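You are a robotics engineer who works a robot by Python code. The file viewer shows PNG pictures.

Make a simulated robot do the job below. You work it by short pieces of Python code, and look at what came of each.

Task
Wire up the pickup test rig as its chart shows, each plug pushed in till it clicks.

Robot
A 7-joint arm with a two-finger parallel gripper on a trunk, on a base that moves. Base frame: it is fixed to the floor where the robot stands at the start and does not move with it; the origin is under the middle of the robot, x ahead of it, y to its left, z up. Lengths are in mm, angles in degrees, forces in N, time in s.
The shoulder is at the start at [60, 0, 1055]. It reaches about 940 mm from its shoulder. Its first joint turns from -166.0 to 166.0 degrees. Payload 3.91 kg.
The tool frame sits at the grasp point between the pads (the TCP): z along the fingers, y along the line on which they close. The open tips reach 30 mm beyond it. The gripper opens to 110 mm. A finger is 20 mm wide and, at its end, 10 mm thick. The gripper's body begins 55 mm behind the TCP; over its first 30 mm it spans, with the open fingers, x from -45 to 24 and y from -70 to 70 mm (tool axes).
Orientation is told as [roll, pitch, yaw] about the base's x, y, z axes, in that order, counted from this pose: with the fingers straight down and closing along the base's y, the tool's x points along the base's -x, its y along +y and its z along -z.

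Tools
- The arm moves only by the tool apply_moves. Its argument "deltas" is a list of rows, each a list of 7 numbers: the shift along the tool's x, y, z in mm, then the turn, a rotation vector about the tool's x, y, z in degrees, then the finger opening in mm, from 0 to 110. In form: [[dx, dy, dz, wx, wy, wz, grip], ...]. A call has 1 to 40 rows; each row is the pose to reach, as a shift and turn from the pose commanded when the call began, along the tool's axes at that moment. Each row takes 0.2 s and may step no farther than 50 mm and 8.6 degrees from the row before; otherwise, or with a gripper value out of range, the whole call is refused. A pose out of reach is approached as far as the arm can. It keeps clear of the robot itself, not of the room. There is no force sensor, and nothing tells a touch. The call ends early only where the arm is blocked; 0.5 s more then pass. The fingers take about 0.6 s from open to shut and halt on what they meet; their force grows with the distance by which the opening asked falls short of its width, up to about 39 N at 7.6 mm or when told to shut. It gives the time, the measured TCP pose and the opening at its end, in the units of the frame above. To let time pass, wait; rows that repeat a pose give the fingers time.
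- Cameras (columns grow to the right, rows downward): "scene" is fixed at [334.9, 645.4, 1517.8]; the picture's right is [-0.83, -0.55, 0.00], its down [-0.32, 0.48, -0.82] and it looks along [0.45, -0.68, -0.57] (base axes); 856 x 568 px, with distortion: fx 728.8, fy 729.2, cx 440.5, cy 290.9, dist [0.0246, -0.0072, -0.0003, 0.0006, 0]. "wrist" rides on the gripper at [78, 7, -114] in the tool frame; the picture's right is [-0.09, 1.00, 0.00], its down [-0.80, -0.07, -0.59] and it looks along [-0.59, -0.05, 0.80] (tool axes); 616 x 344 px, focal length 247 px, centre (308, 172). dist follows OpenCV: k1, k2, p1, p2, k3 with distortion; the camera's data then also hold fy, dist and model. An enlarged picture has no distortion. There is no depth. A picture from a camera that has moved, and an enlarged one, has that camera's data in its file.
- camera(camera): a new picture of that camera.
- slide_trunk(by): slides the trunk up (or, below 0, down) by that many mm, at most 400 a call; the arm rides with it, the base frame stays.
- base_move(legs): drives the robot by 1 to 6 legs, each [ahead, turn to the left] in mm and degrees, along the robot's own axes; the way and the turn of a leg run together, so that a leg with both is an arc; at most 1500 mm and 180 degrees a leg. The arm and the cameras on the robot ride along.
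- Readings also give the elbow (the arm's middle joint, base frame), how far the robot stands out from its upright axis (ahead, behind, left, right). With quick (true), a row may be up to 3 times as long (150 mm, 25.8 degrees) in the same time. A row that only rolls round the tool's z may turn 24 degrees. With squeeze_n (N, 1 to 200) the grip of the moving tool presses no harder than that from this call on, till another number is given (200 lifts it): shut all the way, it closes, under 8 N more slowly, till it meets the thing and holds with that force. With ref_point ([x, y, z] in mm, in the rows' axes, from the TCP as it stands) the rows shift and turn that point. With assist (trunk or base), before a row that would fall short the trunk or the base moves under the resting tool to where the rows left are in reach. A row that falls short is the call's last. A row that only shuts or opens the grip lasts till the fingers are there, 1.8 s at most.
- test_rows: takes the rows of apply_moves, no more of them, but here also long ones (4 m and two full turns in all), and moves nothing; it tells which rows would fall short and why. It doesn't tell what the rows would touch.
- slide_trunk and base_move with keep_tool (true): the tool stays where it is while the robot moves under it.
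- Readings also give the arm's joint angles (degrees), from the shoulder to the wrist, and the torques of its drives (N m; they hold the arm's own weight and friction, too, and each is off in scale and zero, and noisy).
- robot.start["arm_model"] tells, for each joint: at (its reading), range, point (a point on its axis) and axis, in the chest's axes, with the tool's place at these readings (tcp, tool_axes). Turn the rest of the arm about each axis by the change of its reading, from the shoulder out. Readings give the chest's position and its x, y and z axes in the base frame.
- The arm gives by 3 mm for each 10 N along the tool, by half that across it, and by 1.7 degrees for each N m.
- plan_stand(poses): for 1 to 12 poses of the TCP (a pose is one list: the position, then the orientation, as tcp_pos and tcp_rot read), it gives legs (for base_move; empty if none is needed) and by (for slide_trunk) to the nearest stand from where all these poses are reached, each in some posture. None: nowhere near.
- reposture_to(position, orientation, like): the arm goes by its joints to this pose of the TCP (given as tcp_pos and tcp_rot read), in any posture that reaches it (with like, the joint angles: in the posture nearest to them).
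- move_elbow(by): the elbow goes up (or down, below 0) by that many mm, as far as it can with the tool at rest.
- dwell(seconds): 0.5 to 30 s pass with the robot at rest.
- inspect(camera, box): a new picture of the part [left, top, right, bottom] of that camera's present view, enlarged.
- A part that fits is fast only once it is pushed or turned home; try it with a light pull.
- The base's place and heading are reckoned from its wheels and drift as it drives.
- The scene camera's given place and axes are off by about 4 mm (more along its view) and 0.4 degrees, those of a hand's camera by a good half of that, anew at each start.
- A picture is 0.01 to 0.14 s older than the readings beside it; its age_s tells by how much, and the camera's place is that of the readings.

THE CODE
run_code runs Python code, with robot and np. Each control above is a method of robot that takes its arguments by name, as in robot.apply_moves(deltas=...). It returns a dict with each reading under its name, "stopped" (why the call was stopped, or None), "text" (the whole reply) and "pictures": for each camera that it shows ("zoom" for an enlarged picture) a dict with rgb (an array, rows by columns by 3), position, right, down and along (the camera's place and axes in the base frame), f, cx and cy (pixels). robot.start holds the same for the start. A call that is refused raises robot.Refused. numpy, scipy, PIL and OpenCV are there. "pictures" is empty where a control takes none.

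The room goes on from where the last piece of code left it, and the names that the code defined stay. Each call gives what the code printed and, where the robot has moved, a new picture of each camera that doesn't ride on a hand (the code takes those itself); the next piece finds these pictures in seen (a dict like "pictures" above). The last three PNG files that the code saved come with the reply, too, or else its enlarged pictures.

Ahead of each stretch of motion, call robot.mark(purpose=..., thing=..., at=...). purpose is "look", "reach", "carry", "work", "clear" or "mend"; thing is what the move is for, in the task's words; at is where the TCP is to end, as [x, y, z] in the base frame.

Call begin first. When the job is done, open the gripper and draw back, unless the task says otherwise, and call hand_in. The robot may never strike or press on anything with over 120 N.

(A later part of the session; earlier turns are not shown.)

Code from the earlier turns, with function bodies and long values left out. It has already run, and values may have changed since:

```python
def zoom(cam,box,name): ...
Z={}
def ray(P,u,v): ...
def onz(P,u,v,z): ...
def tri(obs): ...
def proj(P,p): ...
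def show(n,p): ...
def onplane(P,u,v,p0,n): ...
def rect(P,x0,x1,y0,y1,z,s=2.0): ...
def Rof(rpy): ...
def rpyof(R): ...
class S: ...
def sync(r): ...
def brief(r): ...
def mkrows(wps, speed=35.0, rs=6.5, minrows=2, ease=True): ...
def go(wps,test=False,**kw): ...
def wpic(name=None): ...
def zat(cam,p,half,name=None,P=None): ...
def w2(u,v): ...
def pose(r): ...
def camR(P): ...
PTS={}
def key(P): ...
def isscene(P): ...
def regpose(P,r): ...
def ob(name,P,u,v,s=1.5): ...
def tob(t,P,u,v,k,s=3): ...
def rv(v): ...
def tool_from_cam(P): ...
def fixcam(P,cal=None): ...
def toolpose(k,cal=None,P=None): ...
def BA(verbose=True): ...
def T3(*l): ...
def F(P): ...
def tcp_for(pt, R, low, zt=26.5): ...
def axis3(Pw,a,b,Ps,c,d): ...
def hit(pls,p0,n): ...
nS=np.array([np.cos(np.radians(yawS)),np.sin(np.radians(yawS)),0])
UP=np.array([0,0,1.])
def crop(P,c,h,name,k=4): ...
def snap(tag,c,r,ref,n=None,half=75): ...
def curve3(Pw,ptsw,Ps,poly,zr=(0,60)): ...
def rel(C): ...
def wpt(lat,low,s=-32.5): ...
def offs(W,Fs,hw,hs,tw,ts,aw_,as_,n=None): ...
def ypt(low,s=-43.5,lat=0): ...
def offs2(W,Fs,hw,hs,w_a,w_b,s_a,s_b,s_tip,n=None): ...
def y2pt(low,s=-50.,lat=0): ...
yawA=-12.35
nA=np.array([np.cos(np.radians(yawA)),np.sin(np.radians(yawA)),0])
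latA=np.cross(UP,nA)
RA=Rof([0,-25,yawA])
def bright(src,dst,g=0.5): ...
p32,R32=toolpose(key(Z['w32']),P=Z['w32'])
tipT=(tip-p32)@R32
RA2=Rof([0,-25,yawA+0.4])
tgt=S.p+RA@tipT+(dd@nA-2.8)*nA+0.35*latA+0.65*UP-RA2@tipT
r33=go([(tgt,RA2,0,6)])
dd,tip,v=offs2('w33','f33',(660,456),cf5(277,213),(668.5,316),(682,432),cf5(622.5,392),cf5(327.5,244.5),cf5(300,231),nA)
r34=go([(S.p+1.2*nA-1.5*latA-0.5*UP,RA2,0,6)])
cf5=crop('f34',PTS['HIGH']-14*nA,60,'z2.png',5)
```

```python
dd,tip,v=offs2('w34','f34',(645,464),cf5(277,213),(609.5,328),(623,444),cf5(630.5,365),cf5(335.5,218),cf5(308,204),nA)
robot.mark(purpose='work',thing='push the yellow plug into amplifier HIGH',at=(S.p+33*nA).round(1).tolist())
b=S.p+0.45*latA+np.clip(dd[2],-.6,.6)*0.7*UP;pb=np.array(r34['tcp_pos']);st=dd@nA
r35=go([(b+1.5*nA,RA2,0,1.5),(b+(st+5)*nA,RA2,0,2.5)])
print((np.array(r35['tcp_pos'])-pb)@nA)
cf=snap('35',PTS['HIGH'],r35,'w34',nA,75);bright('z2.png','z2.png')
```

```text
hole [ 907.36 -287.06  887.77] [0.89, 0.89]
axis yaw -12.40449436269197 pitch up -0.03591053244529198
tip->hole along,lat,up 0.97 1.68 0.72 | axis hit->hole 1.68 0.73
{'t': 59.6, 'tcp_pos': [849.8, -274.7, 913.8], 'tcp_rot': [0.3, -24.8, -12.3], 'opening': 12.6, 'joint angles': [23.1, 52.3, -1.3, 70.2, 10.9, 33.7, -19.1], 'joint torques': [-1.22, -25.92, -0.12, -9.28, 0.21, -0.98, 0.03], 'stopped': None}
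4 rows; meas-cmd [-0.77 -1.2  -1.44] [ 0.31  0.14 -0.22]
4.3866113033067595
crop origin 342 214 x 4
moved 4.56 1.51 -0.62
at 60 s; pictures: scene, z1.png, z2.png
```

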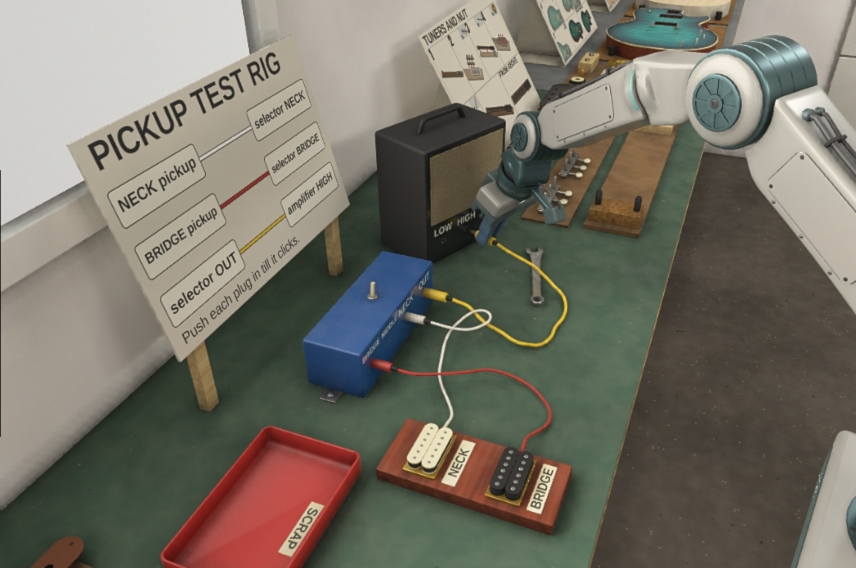

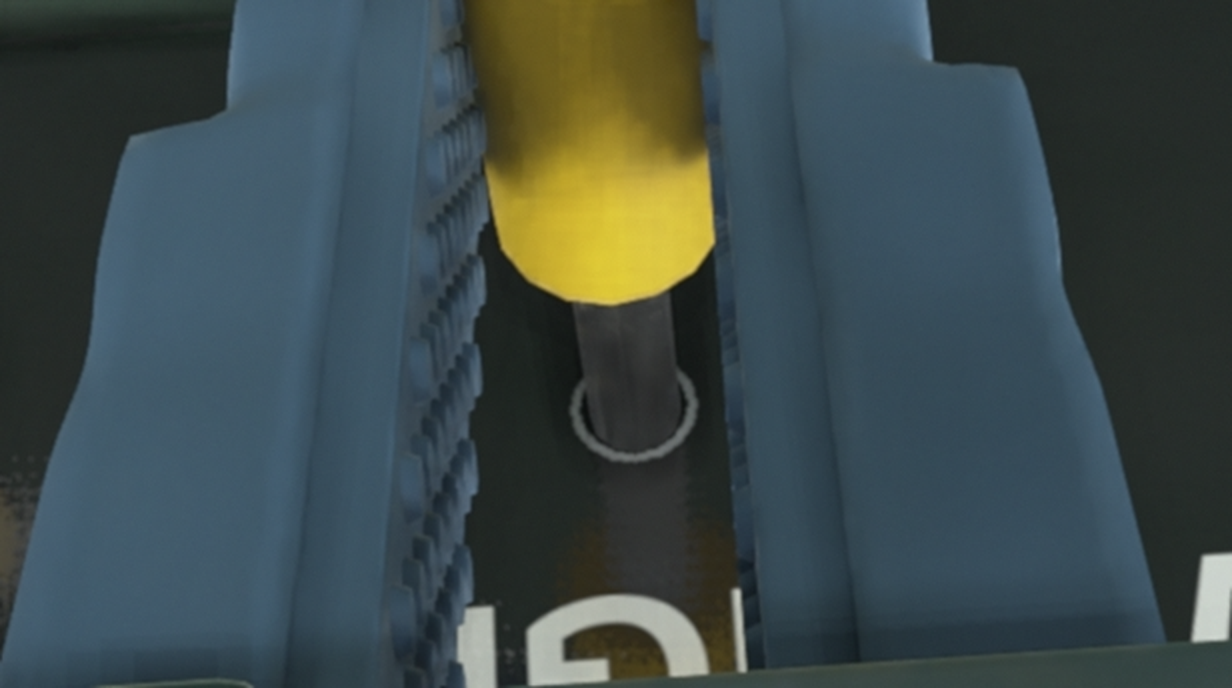

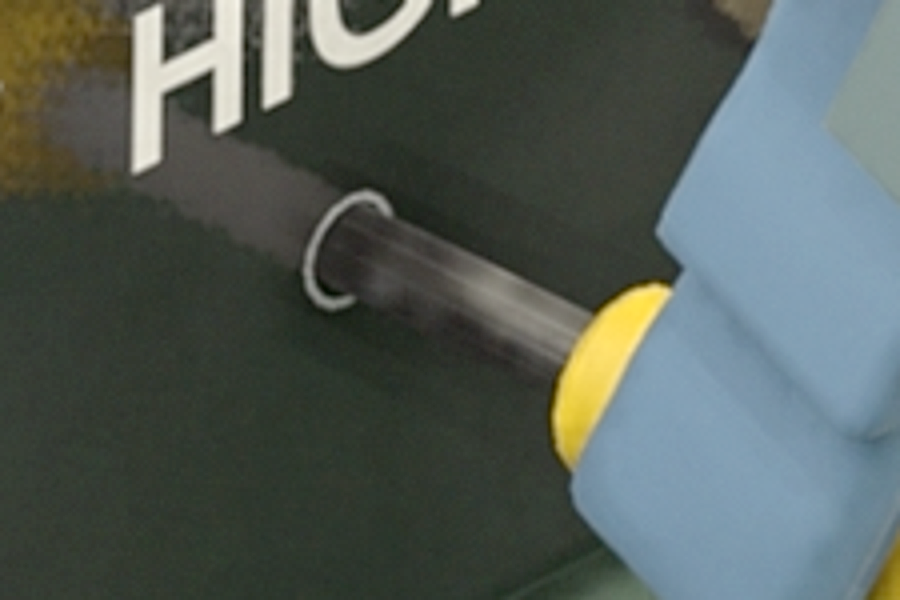

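```python
pb=np.array(r35['tcp_pos']);b=S.p.copy()
r36=go([(b+8*nA,RA2,0,4)])
adv=(np.array(r36['tcp_pos'])-pb)@nA;print(adv)
if adv>6 and r36['joint torques'][5]>-1.6:
    r36=go([(b+30.5*nA,RA2,0,5)])
cf=snap('36',PTS['HIGH'],r36,'w34',nA,90);bright('z2.png','z2.png')
Z['f36a']=zat('scene',PTS['HIGH']+[0,0,50],110,'z3.png')
```

```text
{'t': 60.7, 'tcp_pos': [857.6, -276.5, 915.4], 'tcp_rot': [0.4, -25.0, -12.2], 'opening': 12.6, 'joint angles': [23.0, 53.4, -1.4, 68.0, 10.8, 34.5, -18.9], 'joint torques': [-0.85, -25.9, -0.49, -8.02, 0.16, -0.94, 0.04], 'stopped': None}
4 rows; meas-cmd [-0.78 -1.29  0.16] [ 0.35 -0.08 -0.08]
8.004491815783048
{'t': 62.2, 'tcp_pos': [877.1, -281.4, 913.5], 'tcp_rot': [0.1, -24.5, -12.1], 'opening': 12.6, 'joint angles': [22.2, 57.2, -2.2, 60.4, 10.3, 38.8, -17.6], 'joint torques': [-0.98, -27.33, -0.28, -11.89, 0.36, -2.64, 0.08], 'stopped': None}
6 rows; meas-cmd [-3.26 -1.37 -1.74] [ 0.19  0.47 -0.11]
crop origin 319 199 x 4
moved 31.94 1.71 -0.51
at 62 s; pictures: scene, z1.png, z2.png, z3.png
```

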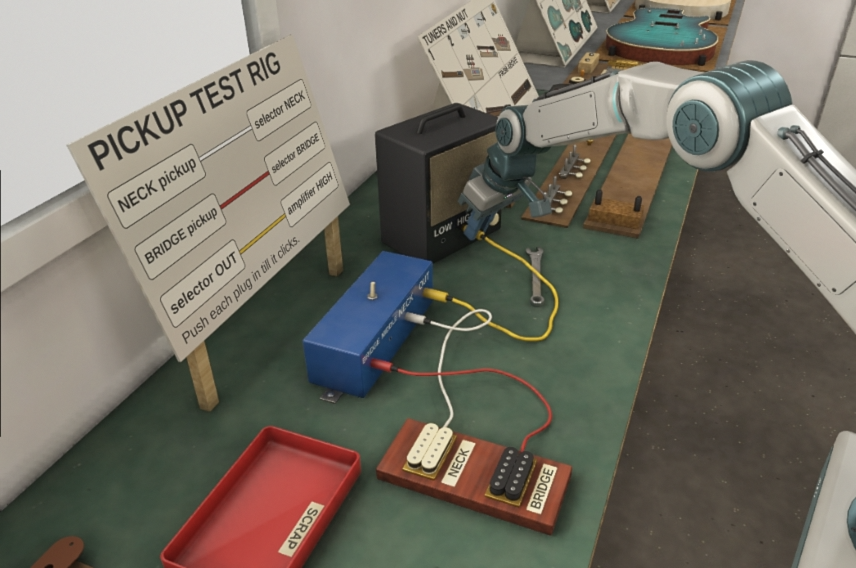

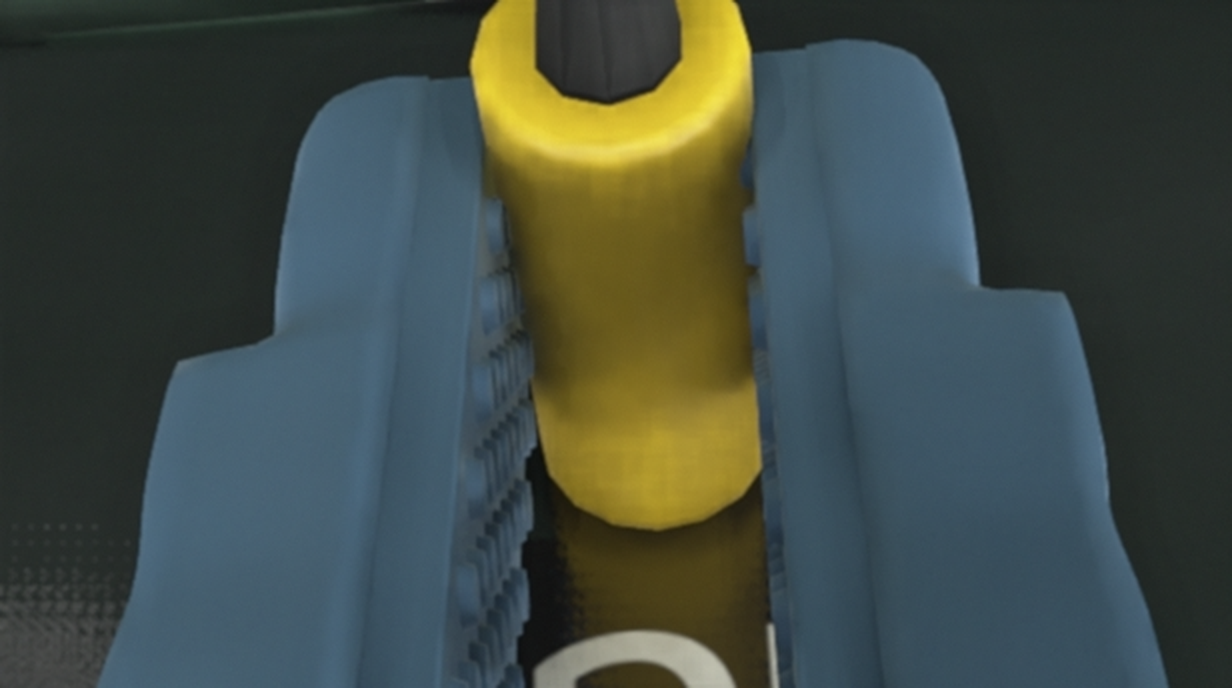

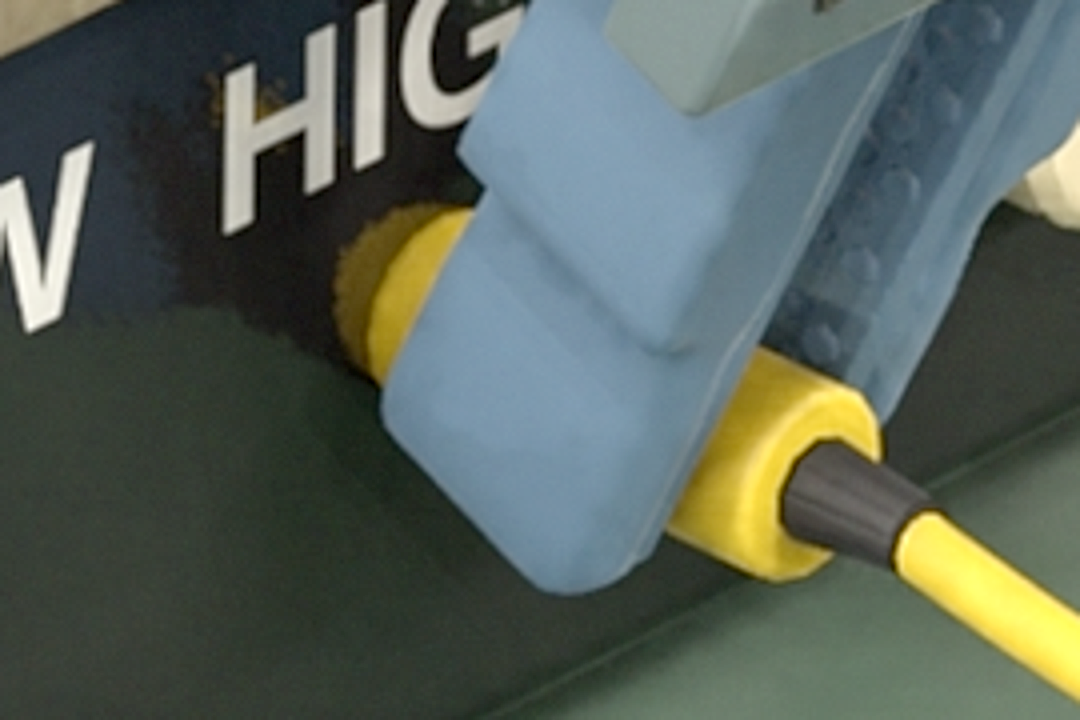

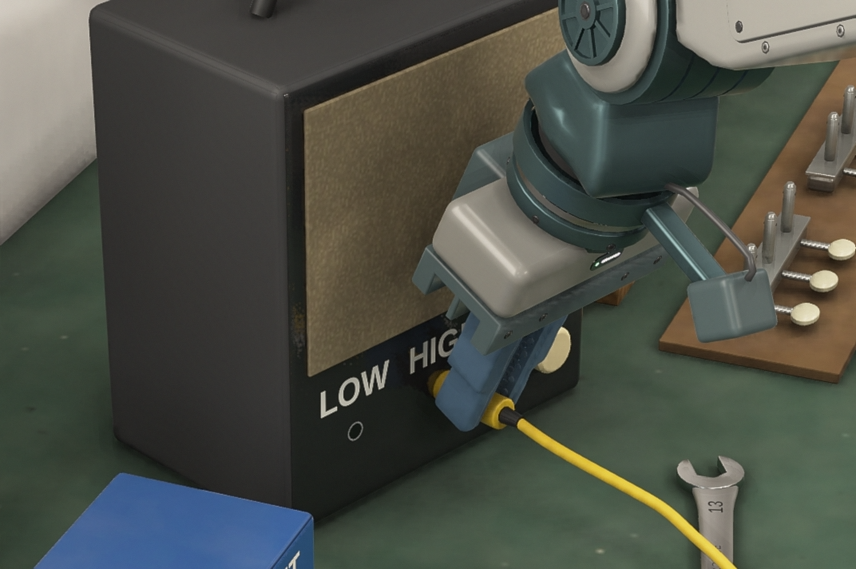

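```python
def protr(P,uv,hole,n):
    o,d=ray(F(P),*uv);t=np.linalg.lstsq(np.c_[-n,-d],o-hole,rcond=None)[0];return round(t[0],2),round(np.linalg.norm(hole-t[0]*n-o-t[1]*d),2)
print('HIGH boot end',protr('f36',cf(916,539),PTS['HIGH'],nA))
print('OUT boot end',protr('f28',(440,124),PTS['OUT'],nS))
robot.mark(purpose='work',thing='light pull on the yellow plug at HIGH',at=(S.p-6.5*nA).round(1).tolist())
r37=go([(S.p-6.5*nA,RA2,0,3)])
cf=snap('37',PTS['HIGH'],r37,'w34',nA,90);bright('z2.png','z2.png')
```

```text
HIGH boot end (np.float64(45.11), np.float64(0.57))
OUT boot end (np.float64(45.64), np.float64(0.91))
{'t': 63.2, 'tcp_pos': [876.8, -281.2, 913.1], 'tcp_rot': [-0.1, -25.1, -12.0], 'opening': 12.6, 'joint angles': [22.3, 56.2, -2.0, 62.3, 10.4, 36.8, -17.9], 'joint torques': [0.72, -26.18, -0.24, -6.69, 0.09, 0.77, -0.12], 'stopped': None}
4 rows; meas-cmd [ 2.79 -2.56 -2.14] [-0.11 -0.08 -0.09]
crop origin 319 199 x 4
moved 31.72 1.61 -1.67
at 63 s; pictures: scene, z1.png, z2.png
```

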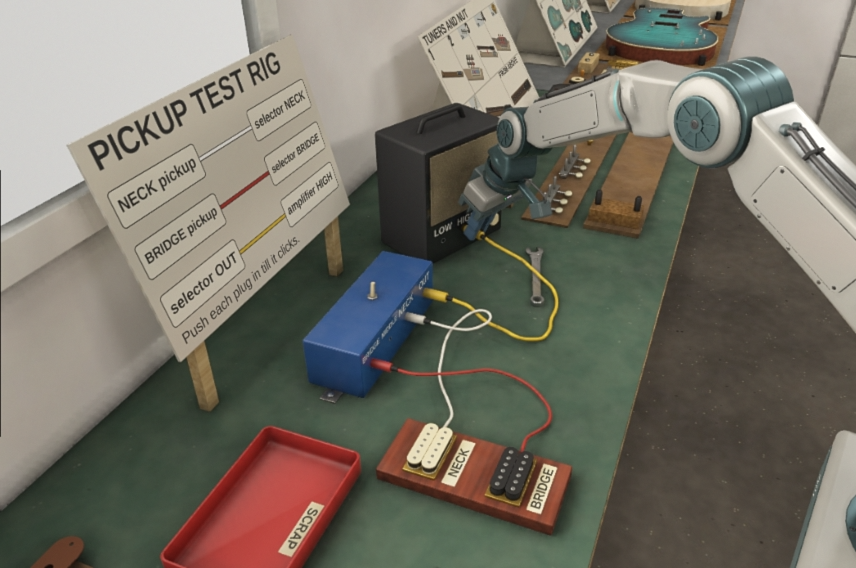

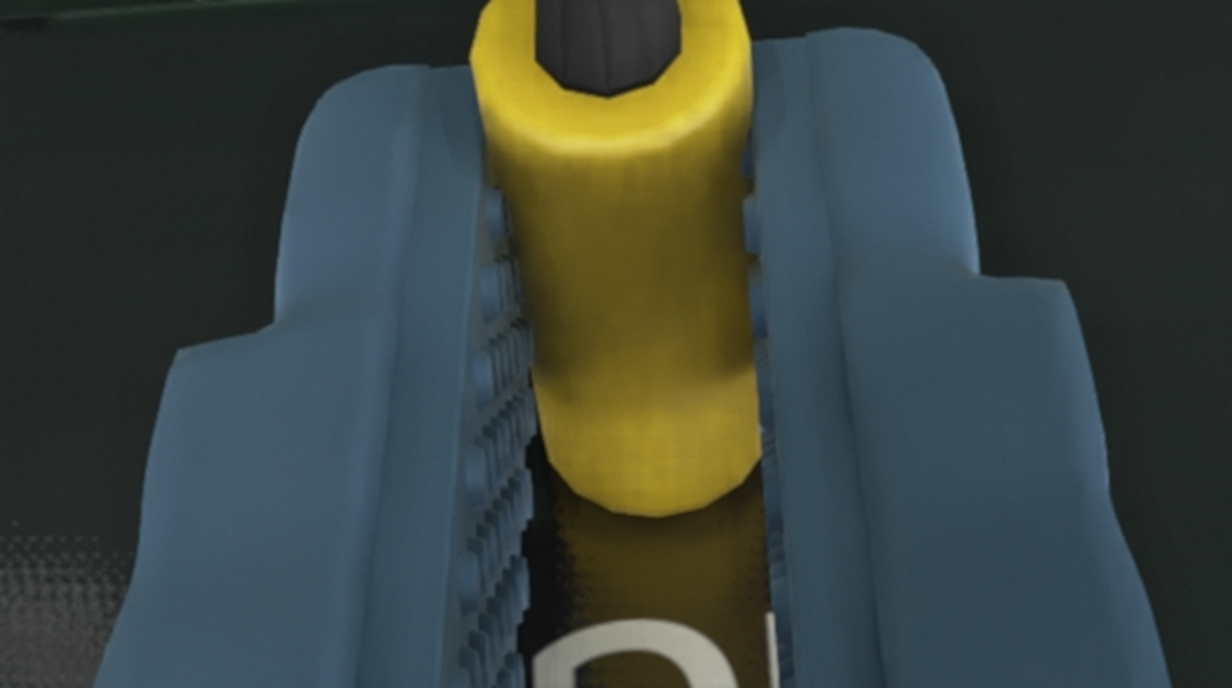

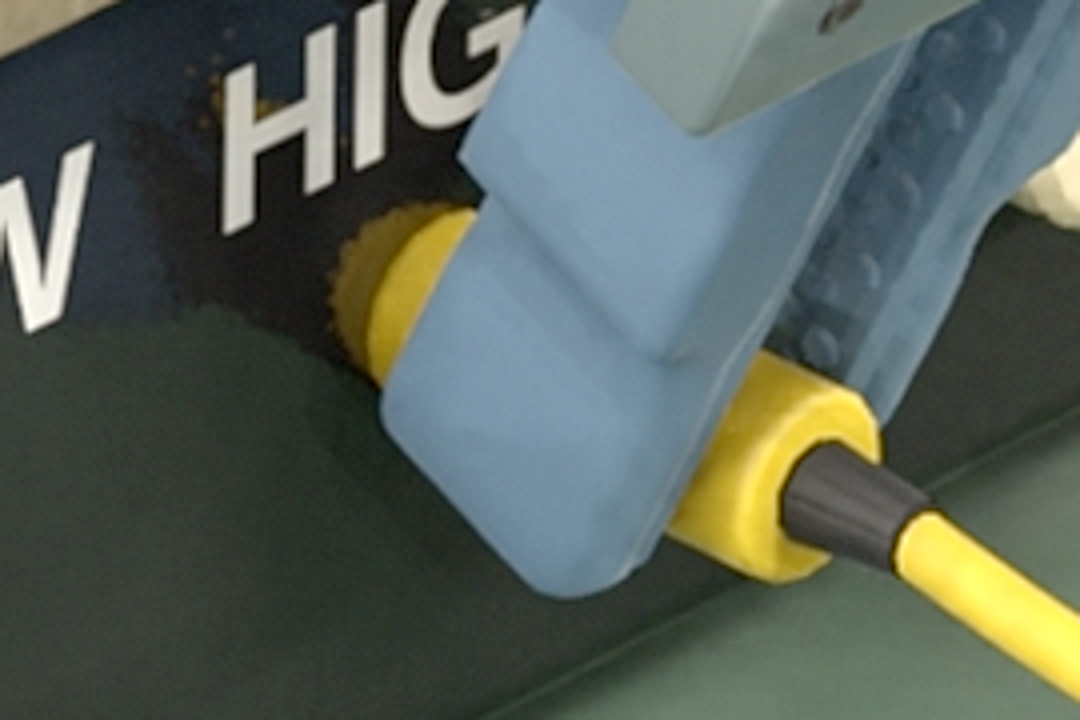

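```python
b=S.p+2.8*nA
end=b-150*nA+150*UP
robot.mark(purpose='clear',thing='yellow plug at HIGH',at=end.round(1).tolist())
rows=mkrows([(b,RA2,28)],minrows=2);rows[:,6]=28
r=robot.apply_moves(deltas=rows.tolist());S.p=b;S.g=28;brief(r)
r38=go([(b-14*nA+28*UP,RA2,28,15),(b-60*nA+85*UP,RA2,60,35),(end,Rof([0,-18,yawA]),110,35)])
Z['e1']=zat('scene',[820,0,885],75,'z1.png')
Z['e2']=zat('scene',[860,-270,885],70,'z2.png')
Z['e3']=wpic('z3.png')
```

```text
{'t': 63.9, 'tcp_pos': [877.0, -281.2, 914.9], 'tcp_rot': [0.3, -24.9, -12.2], 'opening': 27.5, 'joint angles': [22.5, 56.8, -1.9, 61.1, 10.5, 38.0, -17.9], 'joint torques': [-0.57, -25.63, -0.41, -8.08, 0.1, -0.38, 0.05], 'stopped': None}
{'t': 66.1, 'tcp_pos': [727.8, -249.6, 1064.9], 'tcp_rot': [0.0, -18.3, -12.2], 'opening': 109.5, 'joint angles': [23.7, 27.2, -3.3, 88.4, 8.2, 47.0, -18.7], 'joint torques': [-0.06, -18.26, -0.25, -7.98, 0.1, -0.21, -0.03], 'stopped': None}
9 rows; meas-cmd [-2.42 -2.45 -0.34] [-0.06 -0.29  0.15]
at 66 s; pictures: scene, z1.png, z2.png, z3.png
```

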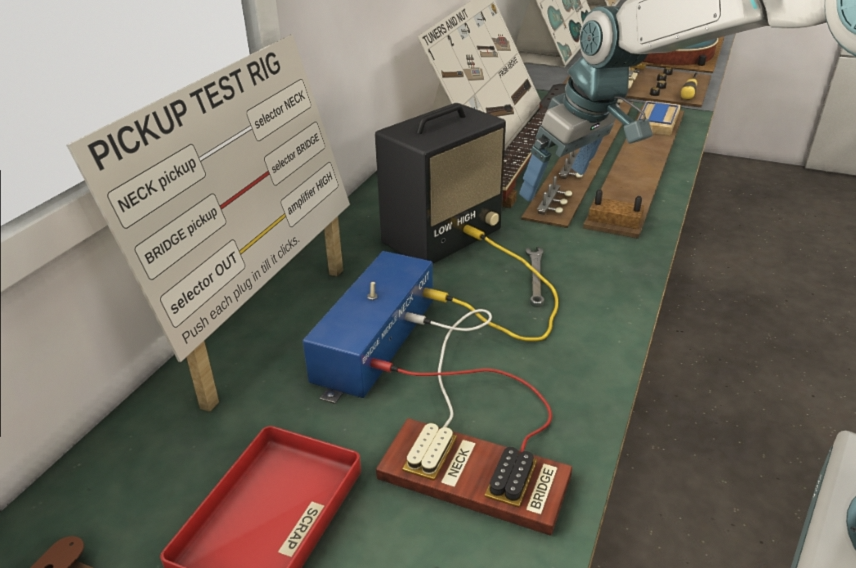

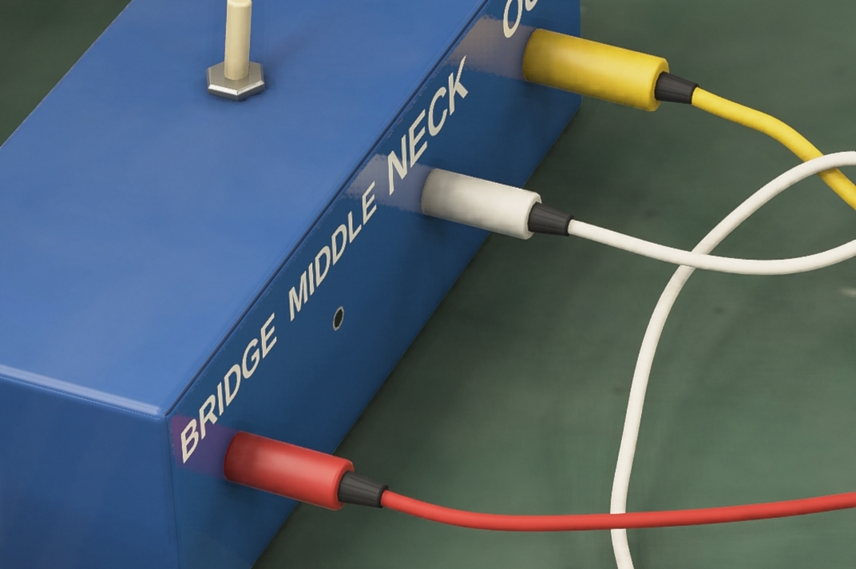

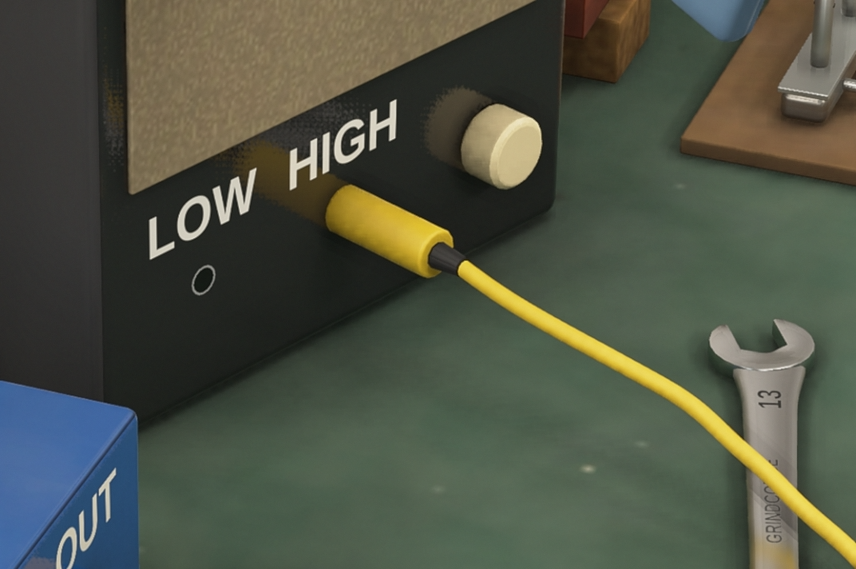

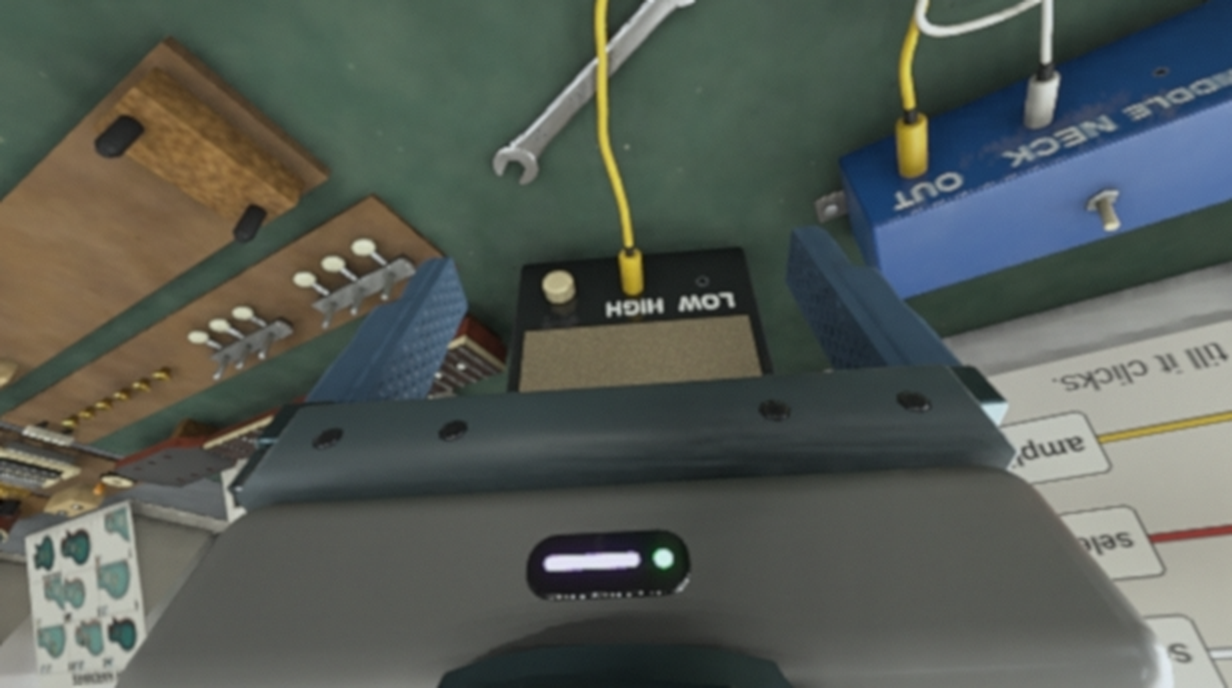

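```python
print('red (37.5 if home)',protr('e1',(384,497),PTS['BR'],nS))
print('white (37.5)',protr('e1',(570,227),PTS['NECK'],nS))
print('OUT (46)',protr('e1',(695,96),PTS['OUT'],nS))
print('HIGH (46)',protr('e2',(463,267),PTS['HIGH'],nA))
print('LOW ring now',proj(F('e2'),PTS['LOW']),'seen (203,280)')
```

```text
red (37.5 if home) (np.float64(37.7), np.float64(0.32))
white (37.5) (np.float64(37.74), np.float64(0.41))
OUT (46) (np.float64(45.96), np.float64(1.14))
HIGH (46) (np.float64(45.5), np.float64(0.51))
LOW ring now [203.32 279.29] seen (203,280)
at 66 s; pictures: none, as the robot has not moved
```

Request:
hand_in()

```text
Handed in.
```

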